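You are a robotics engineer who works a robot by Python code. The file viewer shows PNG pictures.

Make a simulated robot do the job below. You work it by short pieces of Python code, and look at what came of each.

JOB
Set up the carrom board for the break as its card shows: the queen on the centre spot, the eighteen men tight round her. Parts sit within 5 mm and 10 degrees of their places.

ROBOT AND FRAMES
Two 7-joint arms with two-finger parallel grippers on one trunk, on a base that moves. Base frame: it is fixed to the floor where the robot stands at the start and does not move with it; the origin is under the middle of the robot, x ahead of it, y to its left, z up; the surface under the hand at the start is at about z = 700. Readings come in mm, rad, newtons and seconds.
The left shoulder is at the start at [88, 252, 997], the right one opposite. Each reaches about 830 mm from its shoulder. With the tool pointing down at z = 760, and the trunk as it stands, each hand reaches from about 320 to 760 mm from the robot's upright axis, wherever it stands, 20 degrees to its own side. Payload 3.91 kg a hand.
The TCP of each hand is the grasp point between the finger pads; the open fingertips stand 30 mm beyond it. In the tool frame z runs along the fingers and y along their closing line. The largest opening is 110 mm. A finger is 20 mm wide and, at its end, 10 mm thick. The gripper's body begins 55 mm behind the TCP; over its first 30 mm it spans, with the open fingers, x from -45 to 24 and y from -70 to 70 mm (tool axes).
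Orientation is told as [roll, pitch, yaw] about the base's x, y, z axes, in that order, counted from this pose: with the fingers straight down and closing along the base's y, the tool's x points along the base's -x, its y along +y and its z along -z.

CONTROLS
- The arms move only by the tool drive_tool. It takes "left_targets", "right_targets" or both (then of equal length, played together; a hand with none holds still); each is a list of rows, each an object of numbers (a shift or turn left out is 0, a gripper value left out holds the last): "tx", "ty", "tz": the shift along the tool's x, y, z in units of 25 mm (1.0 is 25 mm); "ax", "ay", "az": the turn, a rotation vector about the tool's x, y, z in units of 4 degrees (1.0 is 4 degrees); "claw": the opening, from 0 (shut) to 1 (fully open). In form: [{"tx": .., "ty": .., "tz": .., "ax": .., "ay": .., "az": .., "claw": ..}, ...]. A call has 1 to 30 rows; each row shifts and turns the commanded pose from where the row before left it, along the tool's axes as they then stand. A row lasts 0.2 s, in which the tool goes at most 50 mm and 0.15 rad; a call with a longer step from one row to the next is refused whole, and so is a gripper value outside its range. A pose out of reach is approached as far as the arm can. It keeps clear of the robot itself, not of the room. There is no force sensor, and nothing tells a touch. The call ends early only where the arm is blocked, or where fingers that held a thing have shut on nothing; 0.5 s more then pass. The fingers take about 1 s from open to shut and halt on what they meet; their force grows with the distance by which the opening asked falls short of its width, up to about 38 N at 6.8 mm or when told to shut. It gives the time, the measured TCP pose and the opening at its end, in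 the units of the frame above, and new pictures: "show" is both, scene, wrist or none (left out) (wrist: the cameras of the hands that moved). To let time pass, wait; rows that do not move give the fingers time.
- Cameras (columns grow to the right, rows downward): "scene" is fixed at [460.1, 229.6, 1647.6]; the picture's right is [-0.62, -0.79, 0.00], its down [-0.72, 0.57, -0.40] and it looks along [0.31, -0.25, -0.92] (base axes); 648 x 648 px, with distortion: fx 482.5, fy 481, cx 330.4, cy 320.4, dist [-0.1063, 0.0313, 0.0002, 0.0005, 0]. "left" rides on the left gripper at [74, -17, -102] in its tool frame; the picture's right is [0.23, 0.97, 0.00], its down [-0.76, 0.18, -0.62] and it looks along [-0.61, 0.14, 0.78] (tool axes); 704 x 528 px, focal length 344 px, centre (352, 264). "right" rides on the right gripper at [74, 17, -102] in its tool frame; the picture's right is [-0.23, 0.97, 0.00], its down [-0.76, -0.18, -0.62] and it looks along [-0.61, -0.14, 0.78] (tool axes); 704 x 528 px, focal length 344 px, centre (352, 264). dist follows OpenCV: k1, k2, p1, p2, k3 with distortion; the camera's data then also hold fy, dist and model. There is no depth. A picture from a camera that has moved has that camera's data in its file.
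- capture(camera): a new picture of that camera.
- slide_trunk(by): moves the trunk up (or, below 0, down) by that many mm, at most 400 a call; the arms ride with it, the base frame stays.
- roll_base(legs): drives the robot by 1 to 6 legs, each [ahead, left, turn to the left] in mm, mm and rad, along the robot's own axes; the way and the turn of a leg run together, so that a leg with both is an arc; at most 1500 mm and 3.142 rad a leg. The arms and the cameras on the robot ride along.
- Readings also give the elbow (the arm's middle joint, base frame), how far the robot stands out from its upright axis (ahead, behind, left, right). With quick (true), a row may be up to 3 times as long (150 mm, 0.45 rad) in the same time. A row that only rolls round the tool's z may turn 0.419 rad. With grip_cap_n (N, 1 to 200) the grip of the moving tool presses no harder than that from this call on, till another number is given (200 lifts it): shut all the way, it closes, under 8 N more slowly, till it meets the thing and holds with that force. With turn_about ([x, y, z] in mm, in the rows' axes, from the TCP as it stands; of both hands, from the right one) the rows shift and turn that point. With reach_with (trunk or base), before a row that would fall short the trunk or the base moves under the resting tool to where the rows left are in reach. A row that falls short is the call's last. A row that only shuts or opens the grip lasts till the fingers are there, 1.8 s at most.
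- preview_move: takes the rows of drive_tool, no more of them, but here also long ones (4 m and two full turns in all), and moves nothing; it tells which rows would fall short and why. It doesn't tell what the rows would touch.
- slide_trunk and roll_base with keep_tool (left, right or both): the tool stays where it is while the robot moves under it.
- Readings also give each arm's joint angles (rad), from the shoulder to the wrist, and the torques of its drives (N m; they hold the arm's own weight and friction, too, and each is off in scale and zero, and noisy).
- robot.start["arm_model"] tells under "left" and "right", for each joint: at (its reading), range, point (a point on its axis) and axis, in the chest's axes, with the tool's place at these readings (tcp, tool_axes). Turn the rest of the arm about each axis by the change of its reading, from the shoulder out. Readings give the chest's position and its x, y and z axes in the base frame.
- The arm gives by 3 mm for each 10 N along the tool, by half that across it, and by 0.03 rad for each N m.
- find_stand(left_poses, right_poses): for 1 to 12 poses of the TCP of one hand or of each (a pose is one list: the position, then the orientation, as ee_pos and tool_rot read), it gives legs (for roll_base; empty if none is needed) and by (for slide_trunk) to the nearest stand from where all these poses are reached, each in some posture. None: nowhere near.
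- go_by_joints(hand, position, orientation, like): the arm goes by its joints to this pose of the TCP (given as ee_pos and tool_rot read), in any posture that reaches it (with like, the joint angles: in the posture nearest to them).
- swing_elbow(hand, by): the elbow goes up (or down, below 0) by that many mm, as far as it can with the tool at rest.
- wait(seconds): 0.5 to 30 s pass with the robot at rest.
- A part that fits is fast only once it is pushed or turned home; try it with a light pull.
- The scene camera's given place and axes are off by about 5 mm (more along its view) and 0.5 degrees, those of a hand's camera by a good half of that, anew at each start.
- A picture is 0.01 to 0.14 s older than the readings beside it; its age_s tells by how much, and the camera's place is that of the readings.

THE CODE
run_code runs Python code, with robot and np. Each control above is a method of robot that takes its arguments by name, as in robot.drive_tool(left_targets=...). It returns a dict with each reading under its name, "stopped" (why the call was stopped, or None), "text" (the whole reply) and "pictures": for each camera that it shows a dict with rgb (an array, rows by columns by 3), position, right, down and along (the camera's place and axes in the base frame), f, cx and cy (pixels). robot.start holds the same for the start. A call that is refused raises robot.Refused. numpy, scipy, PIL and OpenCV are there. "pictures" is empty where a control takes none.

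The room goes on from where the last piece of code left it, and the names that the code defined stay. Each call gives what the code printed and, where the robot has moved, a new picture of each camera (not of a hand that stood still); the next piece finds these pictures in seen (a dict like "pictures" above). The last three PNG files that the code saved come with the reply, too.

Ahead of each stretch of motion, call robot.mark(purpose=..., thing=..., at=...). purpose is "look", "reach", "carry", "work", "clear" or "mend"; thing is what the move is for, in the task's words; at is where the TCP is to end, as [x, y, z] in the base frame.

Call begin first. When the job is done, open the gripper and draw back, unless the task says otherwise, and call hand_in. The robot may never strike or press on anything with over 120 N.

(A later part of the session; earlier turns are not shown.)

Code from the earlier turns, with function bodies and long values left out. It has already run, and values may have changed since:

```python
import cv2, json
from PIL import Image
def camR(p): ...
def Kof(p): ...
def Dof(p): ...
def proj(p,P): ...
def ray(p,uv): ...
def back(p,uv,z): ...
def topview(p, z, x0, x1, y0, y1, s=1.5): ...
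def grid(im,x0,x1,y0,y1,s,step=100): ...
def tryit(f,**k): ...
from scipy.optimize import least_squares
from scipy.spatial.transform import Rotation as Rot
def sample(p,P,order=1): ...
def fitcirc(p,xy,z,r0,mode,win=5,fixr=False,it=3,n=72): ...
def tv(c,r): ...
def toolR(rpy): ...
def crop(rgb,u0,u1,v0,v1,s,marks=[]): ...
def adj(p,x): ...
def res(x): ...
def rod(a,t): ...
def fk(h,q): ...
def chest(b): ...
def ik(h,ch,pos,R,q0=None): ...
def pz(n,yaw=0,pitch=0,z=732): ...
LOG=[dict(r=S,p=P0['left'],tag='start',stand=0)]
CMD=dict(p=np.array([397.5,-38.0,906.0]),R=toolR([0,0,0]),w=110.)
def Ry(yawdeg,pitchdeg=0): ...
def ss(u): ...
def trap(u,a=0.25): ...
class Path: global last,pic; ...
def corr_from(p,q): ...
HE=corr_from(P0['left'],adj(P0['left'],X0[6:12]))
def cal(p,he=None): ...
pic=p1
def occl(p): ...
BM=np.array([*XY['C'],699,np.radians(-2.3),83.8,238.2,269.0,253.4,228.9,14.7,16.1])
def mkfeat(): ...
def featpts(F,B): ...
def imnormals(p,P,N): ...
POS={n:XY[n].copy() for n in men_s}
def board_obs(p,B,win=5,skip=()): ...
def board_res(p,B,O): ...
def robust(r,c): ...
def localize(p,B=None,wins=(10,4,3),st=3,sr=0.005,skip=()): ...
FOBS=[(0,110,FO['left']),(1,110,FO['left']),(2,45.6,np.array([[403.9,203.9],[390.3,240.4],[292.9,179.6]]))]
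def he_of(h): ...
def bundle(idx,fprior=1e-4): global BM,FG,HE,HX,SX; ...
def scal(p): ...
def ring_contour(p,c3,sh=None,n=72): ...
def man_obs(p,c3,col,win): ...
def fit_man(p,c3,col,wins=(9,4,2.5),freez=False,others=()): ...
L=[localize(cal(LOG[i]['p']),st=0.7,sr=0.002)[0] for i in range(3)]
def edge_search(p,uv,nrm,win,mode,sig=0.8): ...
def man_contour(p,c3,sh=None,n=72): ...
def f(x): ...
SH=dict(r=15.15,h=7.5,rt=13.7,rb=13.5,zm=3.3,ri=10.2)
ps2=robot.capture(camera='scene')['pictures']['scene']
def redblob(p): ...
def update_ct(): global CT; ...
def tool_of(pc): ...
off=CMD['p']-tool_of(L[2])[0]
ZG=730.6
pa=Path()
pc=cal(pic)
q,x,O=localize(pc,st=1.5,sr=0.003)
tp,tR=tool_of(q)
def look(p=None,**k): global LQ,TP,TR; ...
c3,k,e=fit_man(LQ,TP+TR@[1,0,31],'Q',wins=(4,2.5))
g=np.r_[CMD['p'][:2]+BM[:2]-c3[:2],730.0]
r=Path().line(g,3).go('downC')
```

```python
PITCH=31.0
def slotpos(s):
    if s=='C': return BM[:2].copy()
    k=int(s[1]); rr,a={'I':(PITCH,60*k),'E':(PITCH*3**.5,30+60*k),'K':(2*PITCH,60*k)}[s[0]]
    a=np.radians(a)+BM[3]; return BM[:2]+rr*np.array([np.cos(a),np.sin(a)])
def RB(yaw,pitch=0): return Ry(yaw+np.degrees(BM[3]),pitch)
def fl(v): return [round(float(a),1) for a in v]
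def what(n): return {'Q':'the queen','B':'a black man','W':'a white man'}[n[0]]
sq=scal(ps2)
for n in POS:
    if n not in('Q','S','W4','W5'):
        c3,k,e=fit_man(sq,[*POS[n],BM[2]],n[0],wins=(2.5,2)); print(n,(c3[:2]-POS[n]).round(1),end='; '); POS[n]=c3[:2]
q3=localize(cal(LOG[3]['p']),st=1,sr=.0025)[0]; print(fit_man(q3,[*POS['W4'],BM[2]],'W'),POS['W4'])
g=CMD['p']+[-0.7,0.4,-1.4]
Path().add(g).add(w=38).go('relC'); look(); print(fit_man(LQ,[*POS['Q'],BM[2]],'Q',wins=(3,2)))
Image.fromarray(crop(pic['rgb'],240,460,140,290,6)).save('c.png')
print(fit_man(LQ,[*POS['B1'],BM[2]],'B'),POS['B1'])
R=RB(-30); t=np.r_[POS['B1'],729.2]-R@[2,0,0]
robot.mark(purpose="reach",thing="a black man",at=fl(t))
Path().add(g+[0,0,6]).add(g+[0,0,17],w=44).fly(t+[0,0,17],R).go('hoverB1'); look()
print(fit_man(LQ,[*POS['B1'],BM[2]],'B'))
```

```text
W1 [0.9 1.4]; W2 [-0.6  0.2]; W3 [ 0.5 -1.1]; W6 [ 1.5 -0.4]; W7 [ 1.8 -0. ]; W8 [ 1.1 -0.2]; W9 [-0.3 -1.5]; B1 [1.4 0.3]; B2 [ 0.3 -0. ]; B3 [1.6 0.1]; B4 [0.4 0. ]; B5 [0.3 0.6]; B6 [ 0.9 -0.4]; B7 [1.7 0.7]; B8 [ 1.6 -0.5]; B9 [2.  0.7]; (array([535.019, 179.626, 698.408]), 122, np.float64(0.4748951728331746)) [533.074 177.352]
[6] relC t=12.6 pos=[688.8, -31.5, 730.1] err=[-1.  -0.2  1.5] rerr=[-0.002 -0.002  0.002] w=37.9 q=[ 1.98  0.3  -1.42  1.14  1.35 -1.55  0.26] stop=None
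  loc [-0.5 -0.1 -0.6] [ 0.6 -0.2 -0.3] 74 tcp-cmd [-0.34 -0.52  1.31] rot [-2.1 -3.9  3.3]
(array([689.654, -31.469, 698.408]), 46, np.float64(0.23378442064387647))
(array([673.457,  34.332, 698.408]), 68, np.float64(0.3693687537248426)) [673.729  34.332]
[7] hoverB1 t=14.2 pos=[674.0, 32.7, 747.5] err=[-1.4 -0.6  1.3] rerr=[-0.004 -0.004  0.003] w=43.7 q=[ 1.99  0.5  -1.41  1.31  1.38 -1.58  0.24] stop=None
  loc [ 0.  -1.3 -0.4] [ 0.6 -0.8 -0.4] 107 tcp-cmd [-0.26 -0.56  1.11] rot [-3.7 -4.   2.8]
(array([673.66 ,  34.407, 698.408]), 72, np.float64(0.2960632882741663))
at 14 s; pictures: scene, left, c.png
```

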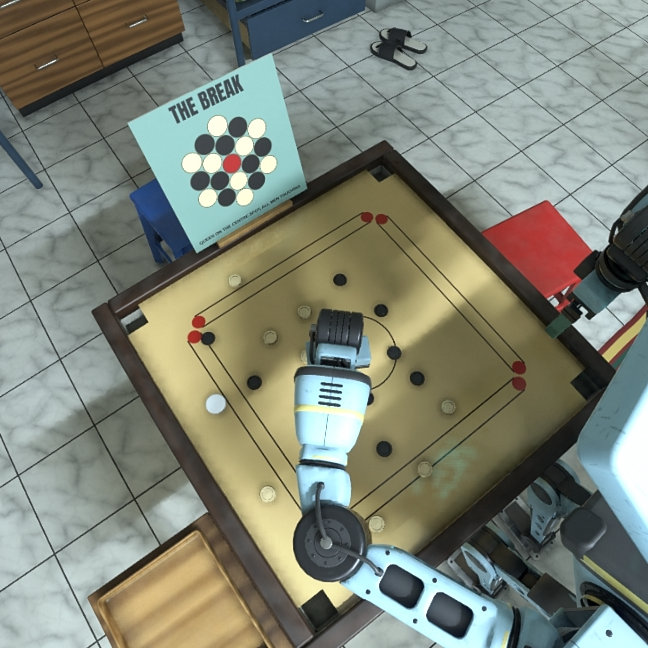

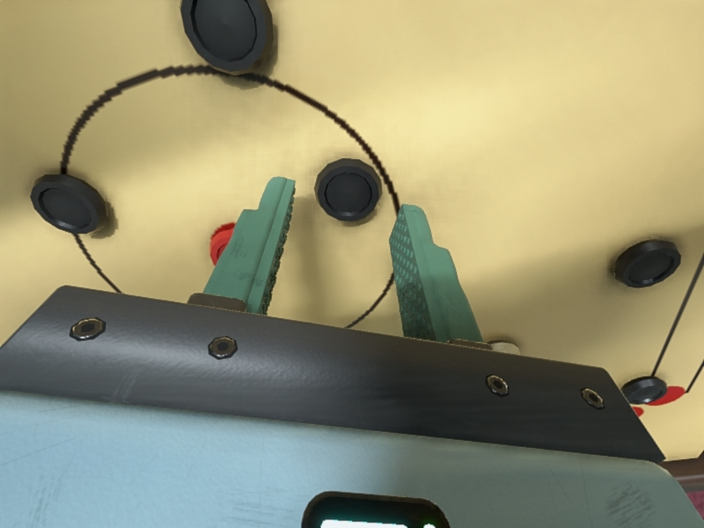

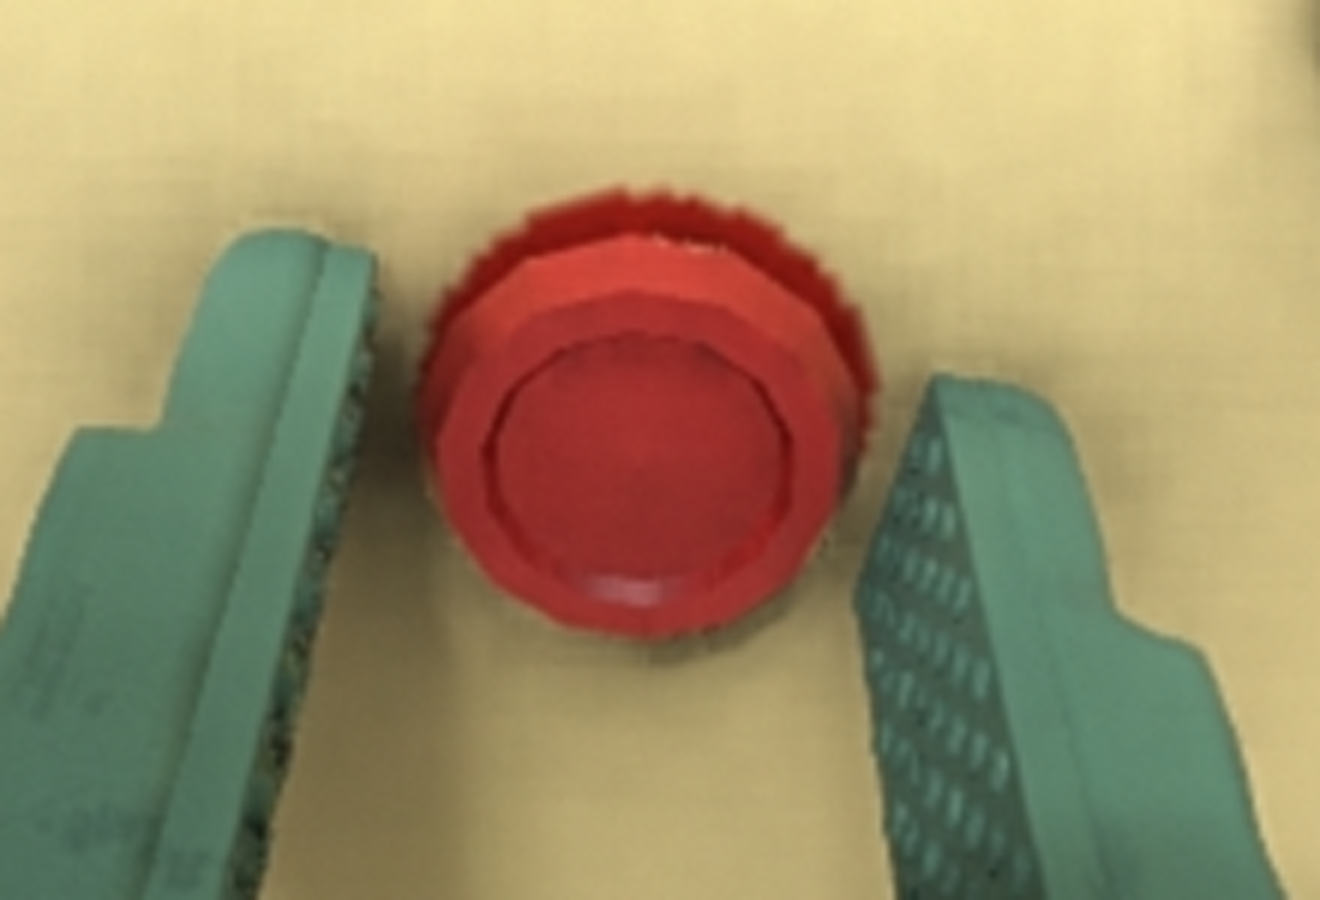

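```python
POS['Q']=np.array([689.65,-31.47]); PLACED={'Q':'C'}; HZ=31.2
def ZT(): return BM[2]+HZ
def sync():
    CMD['p']=TP.copy(); CMD['R']=Rot.from_matrix(np.array([TR,toolR(last['left_tool_rot'])])).mean().as_matrix()
def near(n,xy,d=45): return [np.r_[POS[m],BM[2]] for m in POS if m!=n and np.linalg.norm(POS[m]-xy[:2])<d]
def measure(n,tol=4,wins=(9,4,2.5),upd=True):
    c3,k,e=fit_man(LQ,[*POS[n],BM[2]],n[0],wins=wins,others=near(n,POS[n])); d=c3[:2]-POS[n]
    print('  ',n,c3[:2].round(2),'shift',d.round(2),k,round(e,2))
    if np.linalg.norm(d)>tol or k<20 or e>0.9: raise RuntimeError('check '+n)
    if upd: POS[n]=c3[:2]
    return c3
def dirv(deg): a=np.radians(deg)+BM[3]; return np.array([np.cos(a),np.sin(a),0])
def overlay(name='o.png',extra=(),reg=(152,552,40,340),s=3.5):
    u0,u1,v0,v1=reg; im=crop(pic['rgb'],u0,u1,v0,v1,s)
    def dots(P,col):
        for u,v in proj(LQ,P): cv2.circle(im,(int(round((u-u0+.5)*s-.5)),int(round((v-v0+.5)*s-.5))),1,col,-1)
    for c3,col in [(np.r_[POS[m],BM[2]],(0,255,255)) for m in POS if m!='S']+[(e,(255,0,255)) for e in extra]:
        dots(man_contour(LQ,c3,n=36)[0],col); dots(ring_contour(LQ,c3,n=18)[0],col)
    Image.fromarray(im).save(name)
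def grab(n,slot,yaw,off,short=2.0,pitch=0):
    """off<0: the man stands out ahead of the fingers (tool -x); off>0: toward the camera"""
    global JOB
    c3=measure(n); sync(); R=JOBR; t=np.r_[c3[:2],ZT()]-R@[off,0,0]
    Rp=RB(yaw); d=Rp@[np.sign(off),0,0]; end=np.r_[slotpos(slot),ZT()]-Rp@[off,0,0]
    JOB=dict(n=n,slot=slot,R=Rp,d=d,off=off,short=short)
    Path().line(t,3,R=R).add(w=0).go('grip'+n)
    if not 27<last['left_width']<32: raise RuntimeError('grip')
    look(); POS.pop(n); c3,k,e=fit_man(LQ,np.r_[(TP+TR@[off,0,HZ])[:2],BM[2]],n[0],wins=(6,3,2.5)); JOB['o']=TR.T@(c3-TP); print('   in grip',JOB['o'].round(2),k,round(e,2))
    carry()
def carry():
    n,slot,Rp,d,short=[JOB[k] for k in ('n','slot','R','d','short')]
    end=np.r_[slotpos(slot),BM[2]]-Rp@JOB['o']; sync(); t=CMD['p'].copy()
    robot.mark(purpose="carry",thing=what(n),at=fl(end))
    Path().add(t+[0,0,6]).add(t+[0,0,18]).fly(end-d*short+[0,0,15],Rp).go('over'+slot); look()
    if not 27<last['left_width']<32: raise RuntimeError('grip')
    c3,k,e=fit_man(LQ,TP+TR@JOB['o'],n[0],wins=(4,2.5),others=near(n,TP,60)); print('   held',(TR.T@(c3-TP)).round(2),k,round(e,2))
    for m in PLACED:
        if np.linalg.norm(POS[m]-slotpos(slot))<40:
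            c,k,e=fit_man(LQ,[*POS[m],BM[2]],m[0],wins=(4,2.5),others=near(m,POS[m])+[c3]); print('   nb',m,PLACED[m],(c[:2]-slotpos(PLACED[m])).round(2),'was',(POS[m]-slotpos(PLACED[m])).round(2),k,round(e,2))
    overlay(extra=[TP+TR@JOB['o']])
JOBR=RB(-30)
grab('B1','I0',-20,2.0)
```

```text
B1 [673.66  34.41] shift [-0.07  0.08] 72 0.3
[8] gripB1 t=16.2 pos=[675.6, 32.6, 730.2] err=[ 0.3 -0.7  0.6] rerr=[ 0.004  0.007 -0.008] w=30.2 q=[ 1.96  0.48 -1.41  1.28  1.36 -1.56  0.21] stop=None
  loc [0.4 0.7 0. ] [-0.8 -0.7  0.8] 69 tcp-cmd [0.87 0.04 0.53] rot [ 4.   6.2 -8.3]
   in grip [ 2.34  0.09 31.75] 46 0.4
[9] overI0 t=17.8 pos=[722.3, -32.6, 743.6] err=[-1.5  1.  -1.6] rerr=[-0.002  0.001  0.004] w=29.9 q=[ 2.02  0.2  -1.42  0.89  1.36 -1.55  0.29] stop=None
  loc [-1.6 -1.3 -0. ] [ 0.4  1.1 -4.8] 101 tcp-cmd [-1.08  1.41 -1.99] rot [-2.6  1.2  1.7]
   held [ 2.37  0.08 31.76] 53 0.42
   nb Q C [ 0.8  -1.28] was [ 0.83 -0.85] 42 0.66
at 18 s; pictures: scene, left, o.png
```

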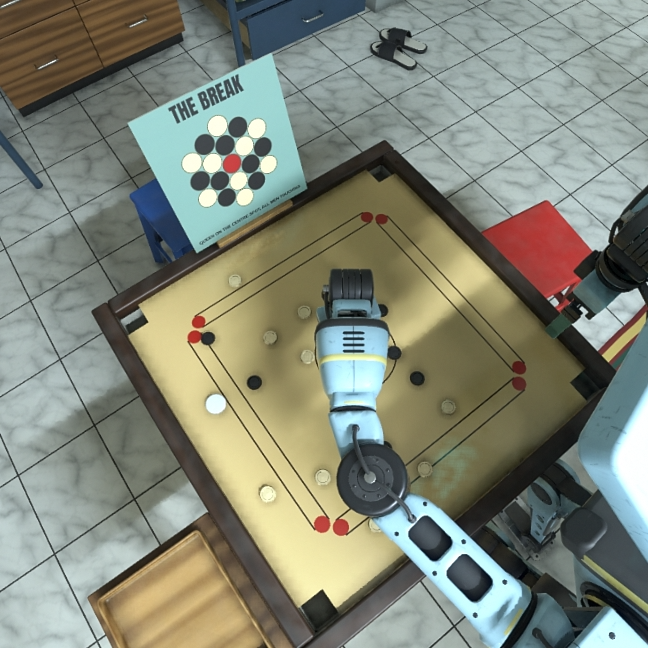

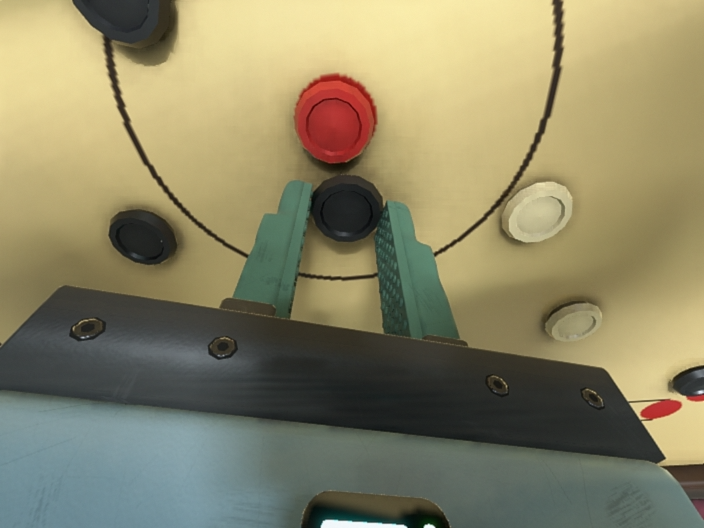

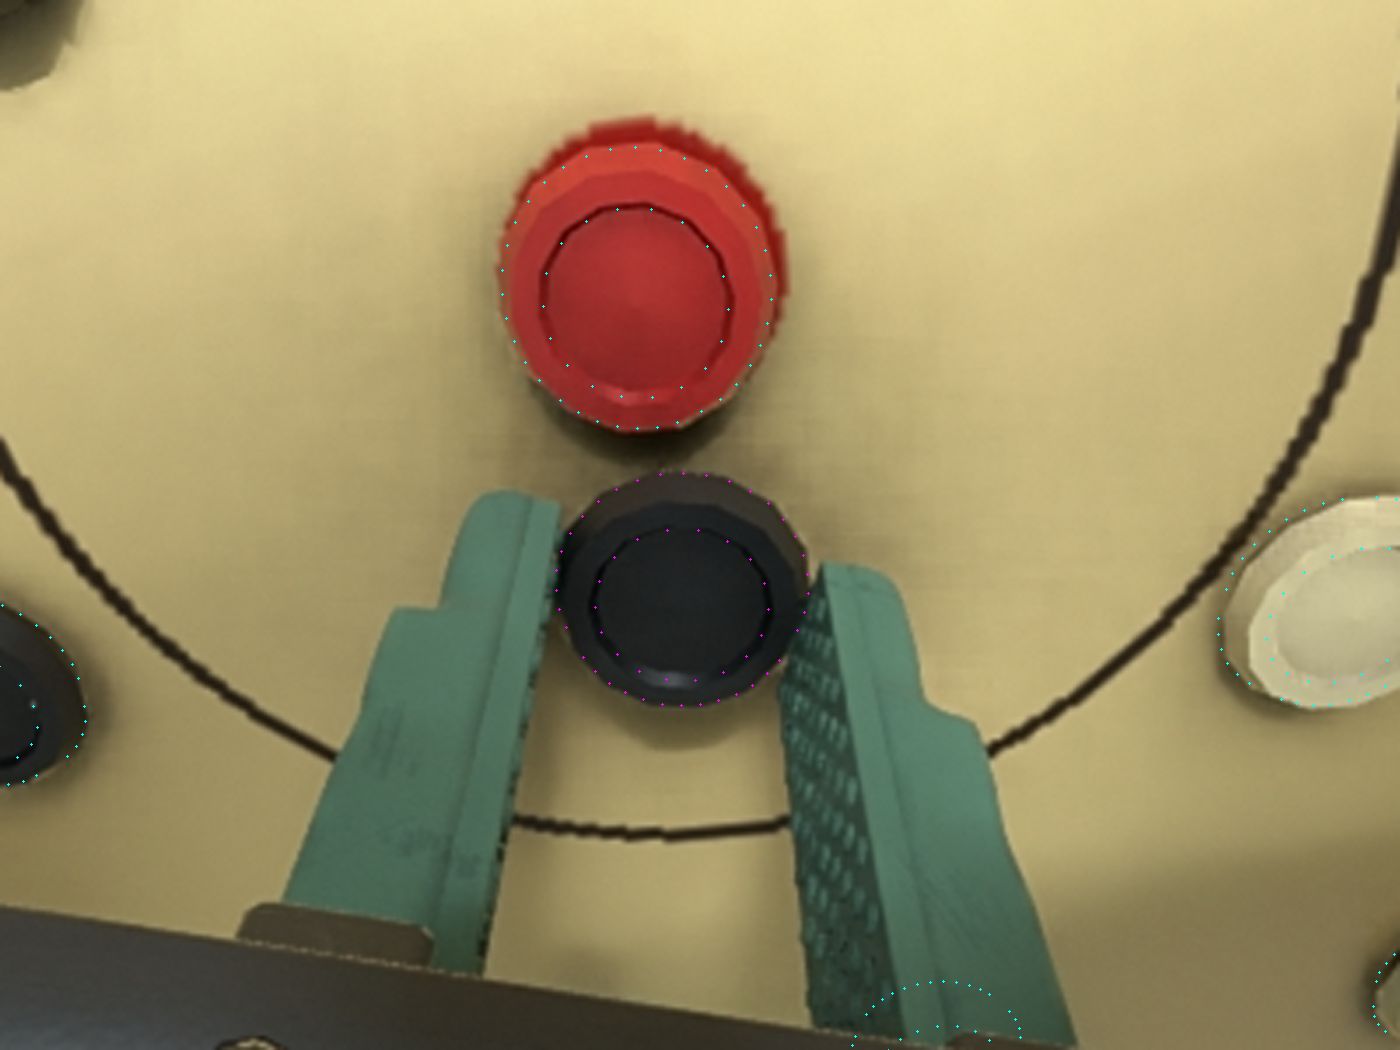

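```python
SH['ri']=10.55
def fit_man(p,c3,col,wins=(9,4,2.5),freez=False,others=()):
    c3=np.array(c3,float); occl(p)
    for w in wins:
        q,n,ok=man_obs(p,c3,col,w)
        P,_=man_contour(p,c3); uv2,n2,_=imnormals(p,*ring_contour(p,c3)); q2,st2,ok2=edge_search(p,uv2,n2,min(w,5),'line',0.7); ok2&=st2>(2 if col=='B' else 4)
        if p['rgb'].shape[0]==648 and col!='W': ok2[:]=False
        if col=='Q' and 'Q' in PLACED and p['rgb'].shape[0]!=648:
            ok&=np.linalg.norm(back(p,proj(p,P),BM[2])[:,:2]-BM[:2],axis=1)>16.6
        for o in others:
            cont=proj(p,man_contour(p,np.array(o,float))[0]).astype(np.float32)
            ok&=np.array([cv2.pointPolygonTest(cont,(float(u),float(v)),True)<-2.5 for u,v in proj(p,P)])
            if o[2]>c3[2]+3: ok2&=np.array([cv2.pointPolygonTest(cont,(float(u),float(v)),True)<-2.5 for u,v in uv2])
        def f(x):
            cc=np.r_[x[:2],x[2] if freez else c3[2]]
            return np.r_[((proj(p,man_contour(p,cc)[0])-q)*n).sum(1)[ok],((proj(p,ring_contour(p,cc)[0])-q2)*n2).sum(1)[ok2],(x-c3)*0.05]
        s=least_squares(f,c3,loss='cauchy',f_scale=max(0.6,w/4)); c3=np.r_[s.x[:2],s.x[2] if freez else c3[2]]
    return c3,len(s.fun)-3,np.median(abs(s.fun))
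def down(shift=(0,0)):
    n,slot,Rp,d,short,o=[JOB[k] for k in ('n','slot','R','d','short','o')]
    JOB['tgt']=np.r_[slotpos(slot)+shift,BM[2]]; sync()
    Path().line(JOB['tgt']-Rp@o-d*short+[0,0,0.3],3).go('down'+slot); look()
    c3,k,e=fit_man(LQ,TP+TR@o,n[0],wins=(4,2.5),others=near(n,TP,60)); print('   held',(TR.T@(c3-TP)).round(2),k,round(e,2),'to target',(JOB['tgt']-c3).round(2)); JOB['c3']=c3
def report(center,rad=40):
    for m in PLACED:
        if np.linalg.norm(POS[m]-center[:2])<rad:
            c,k,e=fit_man(LQ,[*POS[m],BM[2]],m[0],wins=(6,4,2.5),others=near(m,POS[m])); good=k>=30 and e<0.8
            print('   ',m,PLACED[m],(c[:2]-slotpos(PLACED[m])).round(2),'was',(POS[m]-slotpos(PLACED[m])).round(2),k,round(e,2),'' if good else '(weak)')
            if good: POS[m]=c[:2]
def setin():
    n,slot=JOB['n'],JOB['slot']; sync(); dv=JOB['tgt']-JOB['c3']; dv[2]=min(dv[2],0)
    Path().line(CMD['p']+dv,2).add(w=37).go('set'+slot)
    POS[n]=JOB['tgt'][:2].copy(); PLACED[n]=slot; look(); report(JOB['tgt']); overlay()
def goto(n,yaw,off,pitch=0,up=17):
    global JOBR
    JOBR=R=RB(yaw,pitch); t=np.r_[POS[n],ZT()]-R@[off,0,0]; sync(); g=CMD['p'].copy()
    robot.mark(purpose="reach",thing=what(n),at=fl(t))
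    Path().add(g+[0,0,6]).add(g+[0,0,18]).fly(t+[0,0,up],R,w=45).go('hover'+n); look()
down(); setin()
goto('W4',-70,-2.5); measure('W4',upd=False)
```

```text
[10] downI0 t=18.9 pos=[725.1, -34.4, 730.5] err=[ 1.3 -0.8  0. ] rerr=[ 0.    -0.     0.001] w=30.2 q=[ 2.    0.18 -1.42  0.86  1.35 -1.54  0.28] stop=None
  loc [-0.   0.   0.5] [ 1.6 -1.7 -0.3] 98 tcp-cmd [ 0.71 -0.85  1.29] rot [ 0.5 -0.9  2.4]
   held [ 2.21  0.05 31.75] 103 0.48 to target [-2.66  1.76 -1.59]
[11] setI0 t=19.8 pos=[721.0, -32.3, 728.7] err=[-0.8  0.4 -1.5] rerr=[ 0.002 -0.002  0.   ] w=36.9 q=[ 2.    0.2  -1.42  0.89  1.35 -1.53  0.3 ] stop=None
  loc [-0.1 -1.2  0.6] [-0.6 -0.8 -0.1] 97 tcp-cmd [-0.71 -0.11 -0.28] rot [-1.4 -3.1  0.7]
    Q C [ 0.67 -0.64] was [ 0.83 -0.85] 68 0.33 
    B1 I0 [0.17 0.05] was [0. 0.] 119 0.46 
[12] hoverW4 t=22.7 pos=[533.2, 179.8, 746.7] err=[0.9 0.1 0.1] rerr=[ 0.003 -0.004  0.001] w=45.0 q=[ 1.93  1.12 -1.42  1.96  1.42 -1.52 -0.42] stop=None
  loc [-1.2  0.1 -0.1] [ 0.1 -1.  -0. ] 220 tcp-cmd [1.74 0.92 0.1 ] rot [ 3.9 -3.6  0.2]
   W4 [535.27 179.45] shift [2.2 2.1] 116 0.64
at 23 s; pictures: scene, left, o.png
```

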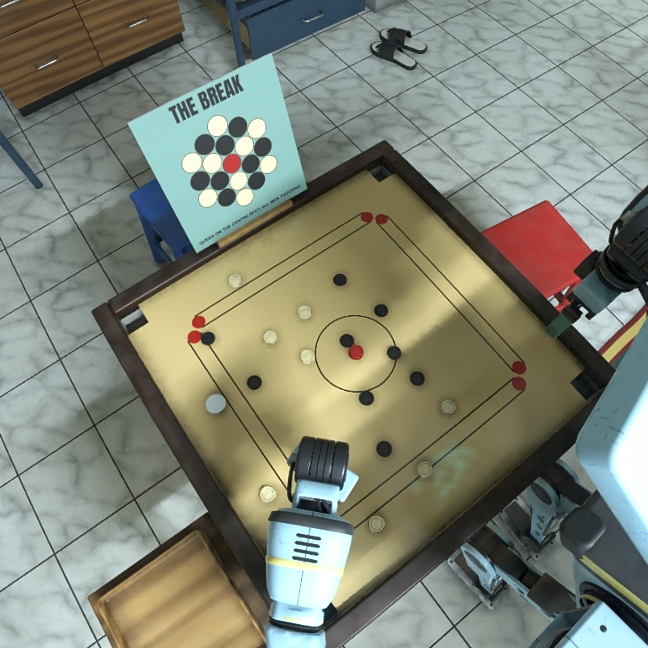

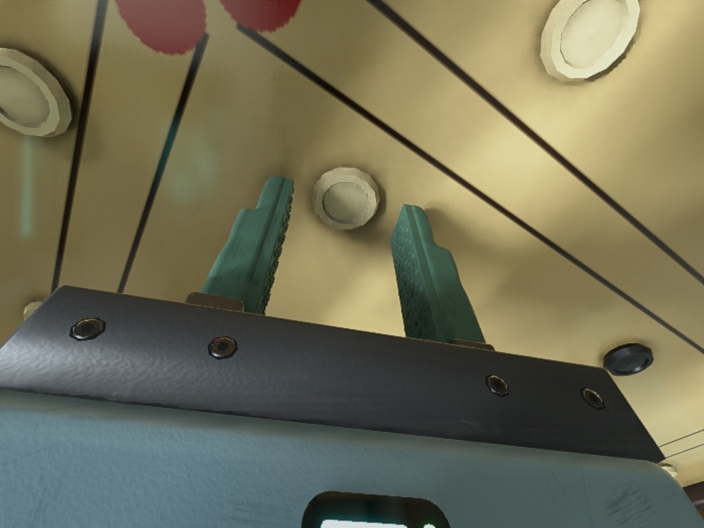

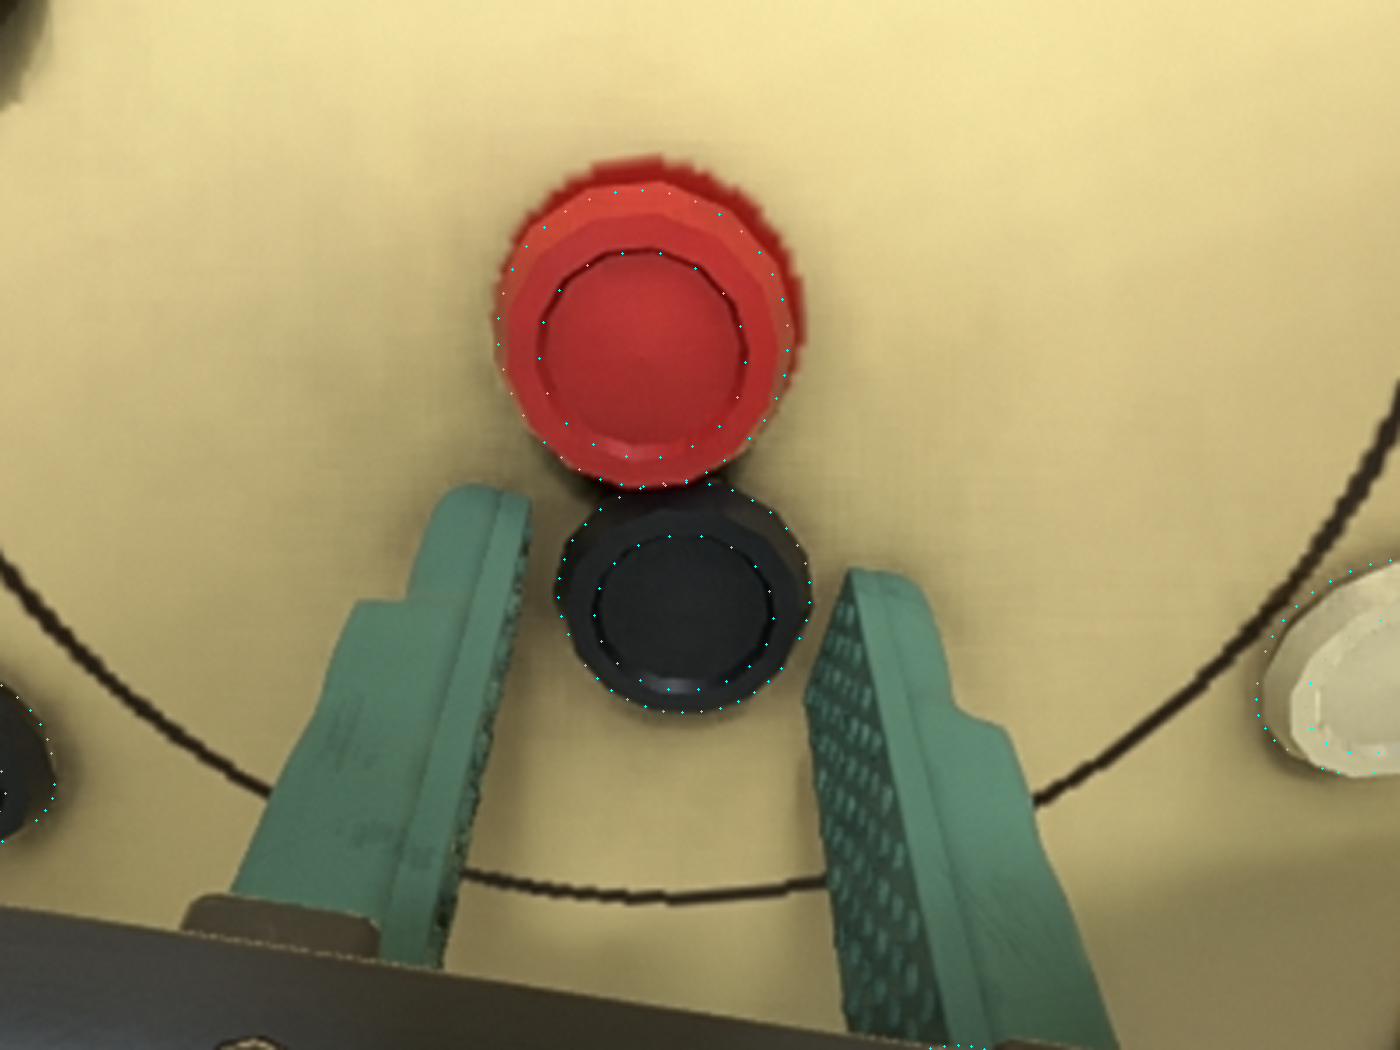

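```python
print(update_ct(),CT[0]); bundle([0,1,2,3,4,7,9,11,12])
LL={i:localize(cal(LOG[i]['p']),st=1,sr=.0025)[0] for i in [1,3,4,5,7,8,9,10,11,12]}
items=[(4,'B2'),(5,'B2'),(7,'B2'),(8,'B2'),(4,'B1o'),(5,'B1o'),(7,'B1o'),(9,'B6'),(10,'B6'),(3,'B5'),(1,'B5'),(7,'B3'),(1,'B3')]
init={n:(POS[n] if n!='B1o' else np.array([673.6,34.4])) for i,n in items}; nm=list(init); ob=[]
for i,n in items:
    p=LL[i]; c3,k,e=fit_man(p,[*init[n],BM[2]],'B',wins=(5,2.5)); print(i,n,c3[:2],k,round(e,2))
    uv2,n2,_=imnormals(p,*ring_contour(p,c3)); q2,st2,ok2=edge_search(p,uv2,n2,2.5,'line',0.7)
    ob.append((i,nm.index(n),man_obs(p,c3,'B',2.5),(q2,n2,ok2&(st2>2))))
def f(x):
    sh=dict(r=x[0],h=x[1],rt=x[2],rb=x[3],zm=x[4],ri=x[5]); r=[]
    for i,j,(q,n,ok),(q2,n2,ok2) in ob:
        c=np.r_[x[6+2*j:8+2*j],BM[2]]; p=LL[i]
        r+=[((proj(p,man_contour(p,c,sh)[0])-q)*n).sum(1)[ok],((proj(p,ring_contour(p,c,sh)[0])-q2)*n2).sum(1)[ok2]]
    return np.concatenate(r+[(x[:6]-[15.15,7.5,13.7,13.5,3.3,10.5])*0.2])
s=least_squares(f,np.r_[15.15,7.5,13.7,13.5,3.3,10.5,np.array([init[n] for n in nm]).ravel()],loss='cauchy',f_scale=0.5); print(s.x,np.median(abs(s.fun)))
SH=dict(zip(['r','h','rt','rb','zm','ri'],s.x[:6]))
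for i in (9,10,11): print(fit_man(LL[i],[*POS['Q'],BM[2]],'Q',wins=(4,2.5),others=near('Q',POS['Q'])))
print(fit_man(LL[11],[*POS['B1'],BM[2]],'B',wins=(4,2.5),others=near('B1',POS['B1'])))
look(); measure('W4'); overlay()
```

```text
[0.611 0.955 0.611] [  72.12   -18.049 -102.186]
0 start 249 0.04 [-0.07  0.47  0.27] [ 1.5 -0.6  1.4]
1 standA 409 0.05 [ 0.61  0.33 -0.48] [-0.6 -1.1  1. ]
2 hoverQ 93 0.06 [ 0.09  0.14 -0.29] [-0.2 -0.2  0.8]
3 atQ 96 0.02 [-0.37  0.19  0.  ] [0.1 0.4 0.4]
4 hoverC 114 0.13 [0.98 0.3  0.36] [-1.6  1.4  0.7]
7 hoverB1 107 0.11 [ 0.35 -0.72 -0.43] [ 0.2 -0.5  0.3]
9 overI0 101 0.2 [-1.09 -0.58 -0.  ] [ 0.3  1.8 -4.1]
11 setI0 97 0.19 [ 0.27 -0.43  0.6 ] [-1.1 -0.6  0.6]
12 hoverW4 220 0.02 [-0.8   0.31  0.01] [ 0.1 -0.   0.6]
fing [ 2.6 -0.9  2.4 -0.3  2.2 -1.2  2.3 -1.3]
fing [ 0.1 -0.4  0.1  0.1  0.2 -0.2  0.5 -0.5]
fing [-0.3 -1.3 -0.3 -1.  -0.  -0.5]
fing [-1.1  1.9]
HX [ 3.209 -1.624  2.331  0.001 -0.009 -0.   ] 
SX [ 2.674 -2.527 -5.102 -0.005  0.006 -0.009] 
BM [689.151 -30.017 698.446  -0.04   83.956 238.59  270.423 253.982 229.417  14.722  16.268] yaw -2.2769326678683437 sd [0.422 0.379 0.692] FG [-0.323  0.663 -0.018] f 9.056024170645428e-06
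4 B2 [638.239 -90.643] 111 0.54
5 B2 [638.358 -90.821] 106 0.46
7 B2 [638.247 -90.721] 104 0.46
8 B2 [638.232 -90.522] 95 0.44
4 B1o [673.82   34.757] 125 0.54
5 B1o [673.985  34.766] 125 0.5
7 B1o [673.966  34.889] 132 0.43
9 B6 [ 727.9   -132.653] 112 0.4
10 B6 [ 727.769 -132.743] 110 0.48
3 B5 [502.786  54.976] 100 0.63
1 B5 [503.086  54.511] 111 0.25
7 B3 [600.682  16.407] 79 0.46
1 B3 [601.471  16.052] 115 0.5
[  15.313    7.554   13.72    13.635    3.422   10.253  638.349  -90.702  673.826   34.857  727.91  -132.76   502.89    54.958  601.022   16.386] 0.277212238349998
(array([689.817, -30.807, 698.446]), 71, np.float64(0.19403987988825633))
(array([689.735, -30.763, 698.446]), 69, np.float64(0.2140188624471414))
(array([689.508, -30.636, 698.446]), 67, np.float64(0.2268906808138401))
(array([720.084, -31.284, 698.446]), 117, np.float64(0.20183923354285394))
  loc [-0.9  0.3 -0.1] [ 0.2 -0.2  0.6] 220 tcp-cmd [1.33 1.16 0.12] rot [ 4.3 -3.3  0.4]
   W4 [535.16 179.51] shift [2.09 2.16] 121 0.35
at 23 s; pictures: o.png
```

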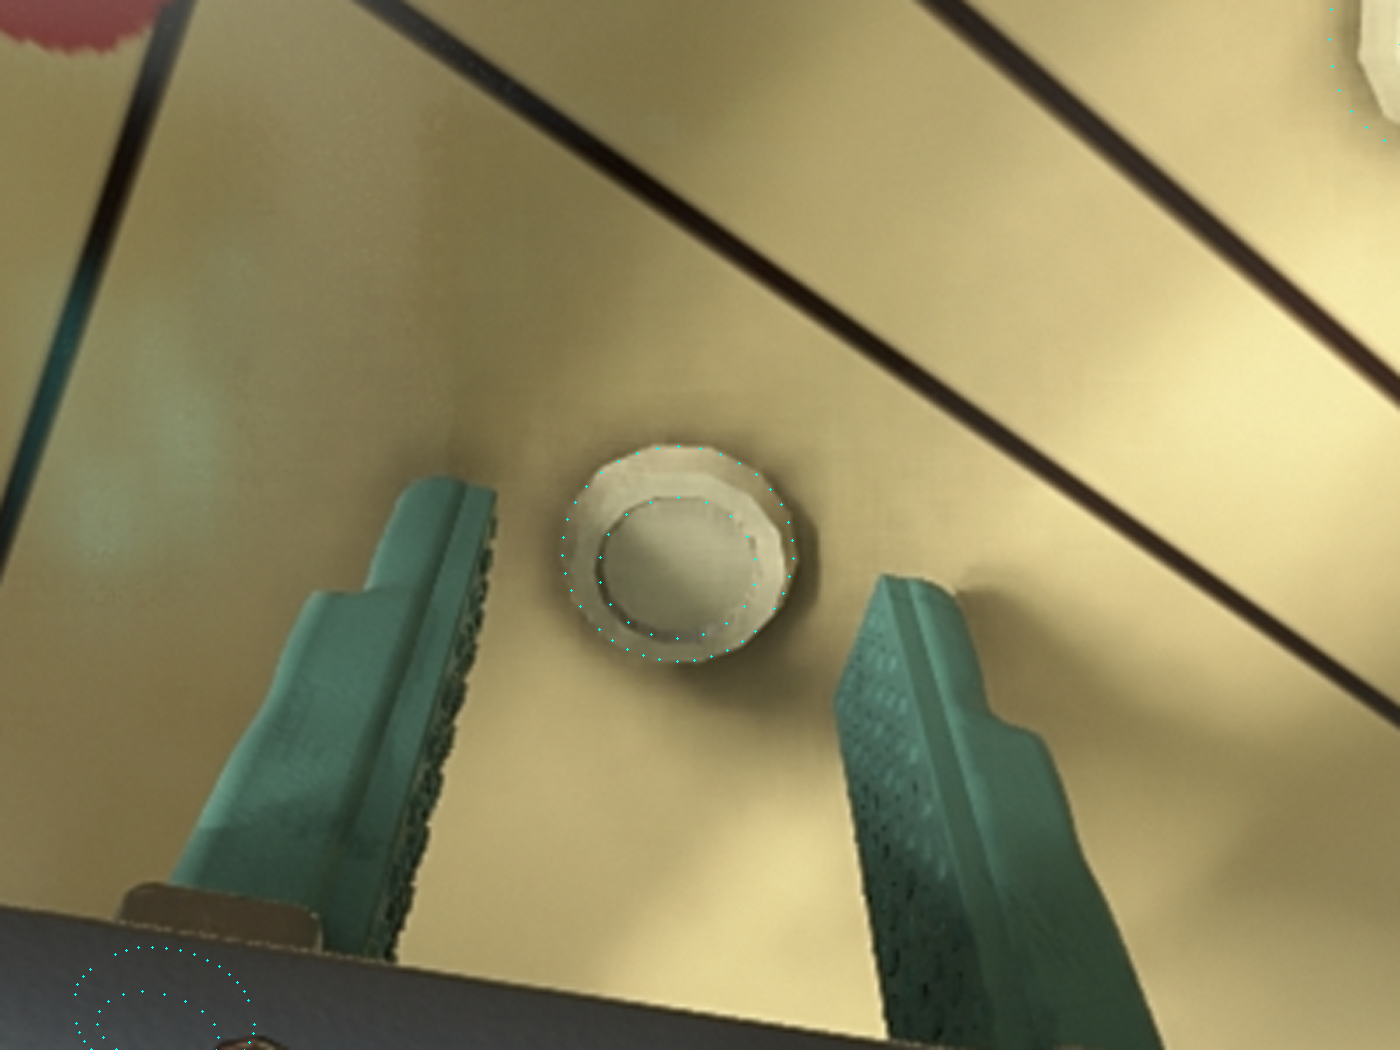

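```python
PITCH=30.9; POS['Q']=np.array([689.55,-30.65]); POS['B1']=np.array([720.08,-31.28])
for j,n in enumerate(nm):
    if n in POS: POS[n]=s.x[6+2*j:8+2*j].copy()
measure('W5',tol=8)
grab('W4','I1',-90,-2.5,short=2.5)
```

```text
W5 [574.97 278.86] shift [2.16 2.14] 84 0.4
   W4 [535.16 179.51] shift [-0.01 -0.  ] 122 0.36
[13] gripW4 t=25.0 pos=[532.5, 180.1, 730.4] err=[-1.9 -1.8  0.8] rerr=[-0.005  0.003 -0.005] w=29.0 q=[ 1.9   1.11 -1.43  1.94  1.4  -1.49 -0.44] stop=None
  loc [-1.6  1.4 -0.9] [ 0.7  1.3 -0.4] 196 tcp-cmd [-0.56 -0.28  0.58] rot [-3.2  3.5 -4.7]
   in grip [-2.32  0.53 31.78] 92 0.44
[14] overI1 t=27.6 pos=[706.7, 3.3, 744.8] err=[ 1.4  2.4 -0.4] rerr=[0.    0.001 0.001] w=28.9 q=[ 2.03  0.34 -1.44  1.07  1.4  -1.56 -0.89] stop=None
  loc [-0.7 -0.1 -1.1] [ 0.3  0.1 -0.3] 117 tcp-cmd [ 2.5   2.99 -0.31] rot [0.3 3.5 1.3]
   held [-2.29  0.46 31.78] 73 0.34
   nb Q C [ 0.43 -0.83] was [ 0.4  -0.63] 14 0.07
   nb B1 I0 [ 0.03 -0.07] was [ 0.05 -0.04] 57 0.14
at 28 s; pictures: scene, left, o.png
```

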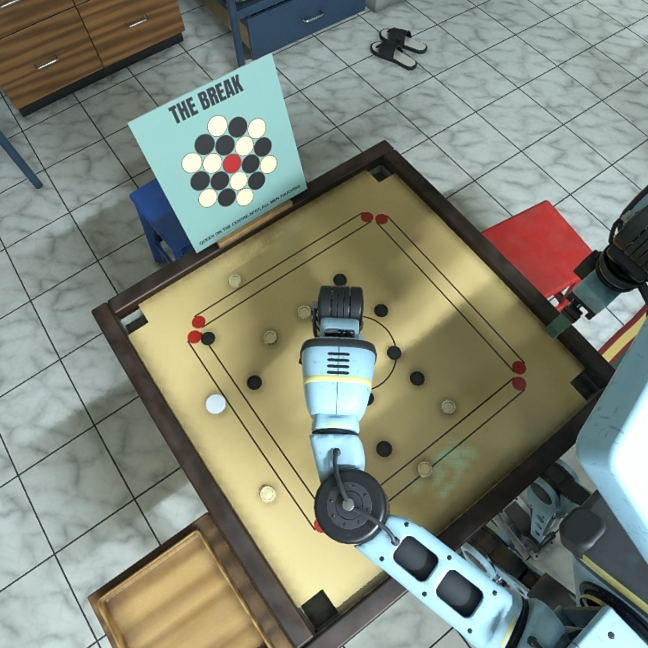

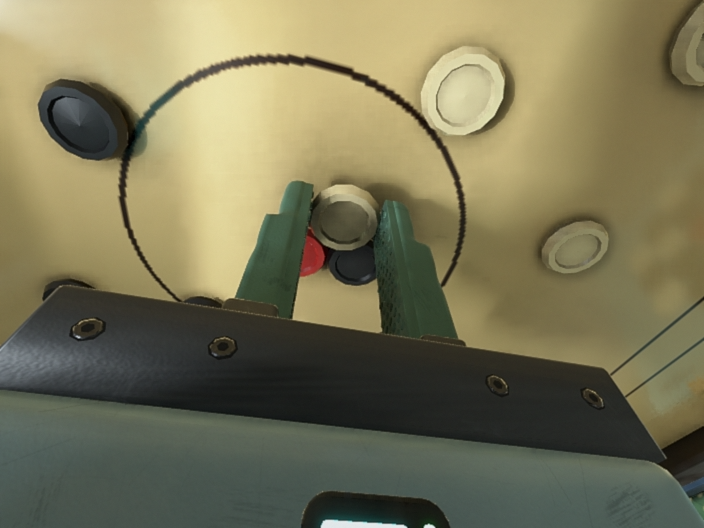

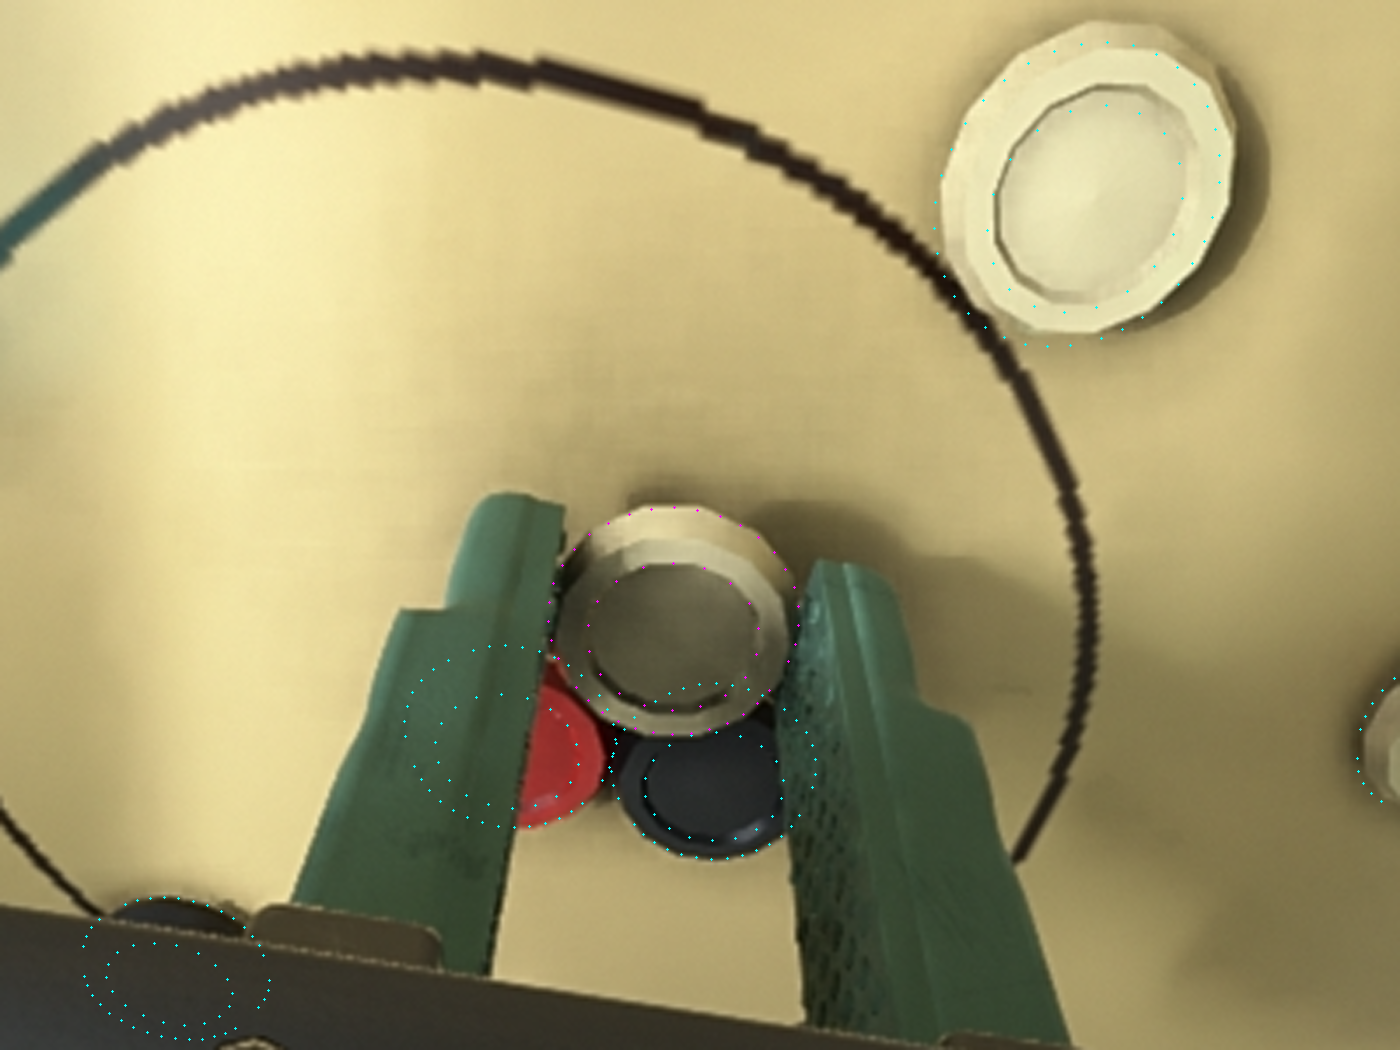

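```python
measure('W6'); measure('W7')
_go=Path.go
def go2(s,tag='',**k):
    a,Ra,_=s.P[0]
    try: return _go(s,tag,**k)
    finally:
        if LOG[-1]['tag']==tag: LOG[-1]['rel']=(Ra.T@(s.p-a),Ra.T@s.R)
Path.go=go2
down(); setin()
goto('W3',-90,2.5); measure('W3',upd=False)
def deadreckon(i0=2,show=True):
    rel=[]
    for i in range(i0+1,len(LOG)):
        l=LOG[i]
        if 'rel' not in l:
            pv=LOG[i-1]; a,Ra=(pv['cmd']['p'],pv['cmd']['R']) if i<8 else (pv['tp'],toolR(pv['r']['left_tool_rot']))
            l['rel']=(Ra.T@(l['cmd']['p']-a),Ra.T@l['cmd']['R'])
        rel.append(l['rel'])
    def f(x,out=False):
        p=LOG[i0]['cmd']['p']+x[:3]; R=Rot.from_rotvec(x[3:]/1e3).as_matrix()@LOG[i0]['cmd']['R']; E=[]
        for l,(t,Rr) in zip(LOG[i0+1:],rel):
            p=p+R@t; R=R@Rr; E.append(np.r_[l.get('tp',np.array(l['r']['left_ee_pos']))-p,1e3*Rot.from_matrix(toolR(l['r']['left_tool_rot'])@R.T).as_rotvec()])
        E=np.array(E); return (E,p,R) if out else (E/[1,1,1,3,3,3]).ravel()
    E,p,R=f(least_squares(f,np.zeros(6)).x,True)
    if show:
        for l,e in zip(LOG[i0+1:],E): print(l['tag'].ljust(10),e.round(1))
    return p,R
deadreckon()
```

```text
W6 [743.53  55.05] shift [0.44 1.72] 123 0.4
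   W7 [825.91  89.74] shift [0.11 1.1 ] 36 0.31
[15] downI1 t=28.4 pos=[703.3, -1.5, 731.0] err=[-2.  -2.4  0.5] rerr=[-0.    -0.001 -0.   ] w=29.2 q=[ 2.    0.33 -1.44  1.08  1.38 -1.54 -0.87] stop=None
  loc [-1.2  0.5  0. ] [-0.4 -0.4 -0.5] 107 tcp-cmd [-1.05 -1.71 -0.01] rot [ 0.8 -0.2 -1.4]
   held [-2.32  0.44 31.78] 88 0.5 to target [ 1.1  -0.82 -0.28]
[16] setI1 t=29.3 pos=[705.4, -3.7, 730.0] err=[ 0.  -2.1 -0.2] rerr=[-0.    -0.001  0.001] w=36.7 q=[ 2.    0.33 -1.44  1.07  1.38 -1.54 -0.88] stop=None
  loc [-0.9  0.2 -1.4] [ 1.1  0.9 -0.6] 107 tcp-cmd [-0.2 -0.3 -0.3] rot [-0.8  1.5  0.7]
    Q C [ 0.47 -0.75] was [ 0.4  -0.63] 34 0.11 
    B1 I0 [ 0.05 -0.23] was [ 0.05 -0.04] 59 0.15 
    W4 I1 [-0.49 -0.16] was [0. 0.] 117 0.46 
[17] hoverW3 t=31.8 pos=[481.1, -104.7, 745.4] err=[-2.3 -2.4 -1.2] rerr=[ 0.001 -0.004  0.004] w=44.6 q=[ 1.95  0.39 -1.49  1.97  1.35 -1.64 -0.05] stop=None
  loc [-1.1  0.1 -0.1] [-0.8 -0.4 -0.3] 88 tcp-cmd [-0.87 -1.15 -0.51] rot [ 1.8 -3.1  3.6]
   W3 [484.21 -98.14] shift [0.67 1.7 ] 124 0.37
atQ        [-0.8  0.1 -1.8 -0.5 -3.2  1.8]
hoverC     [-0.8  0.3 -0.7 -1.7 -1.3  1.8]
downC      [ 0.2 -0.3 -0.1 -2.2 -2.1  1.8]
relC       [-0.3 -0.9  0.4 -2.2 -2.1  1.8]
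hoverB1    [-0.3 -0.9  0.2 -3.3 -3.8  3. ]
gripB1     [ 0.7 -0.9  0.8  1.   3.  -5.1]
overI0     [-0.7  0.2 -1.4 -0.8  3.7 -0.7]
downI0     [-0.  -0.6 -0.2 -0.5  3.5  0.6]
setI0      [-0.7 -0.7 -0.4  1.9  1.8  1.1]
hoverW4    [ 0.4  0.2  0.4  5.3 -2.4  2.2]
gripW4     [-0.2 -0.   1.   0.3  0.2 -2.8]
overI1     [ 1.8  2.5  0.6  0.3  1.2 -2.3]
downI1     [ 0.8  0.8  0.6  0.3  1.2 -2.3]
setI1      [ 0.6  0.5  0.3  0.3  1.2 -2.3]
hoverW3    [-0.5 -0.2  0.3  1.  -1.8  1.4]
at 32 s; pictures: scene, left, o.png
```

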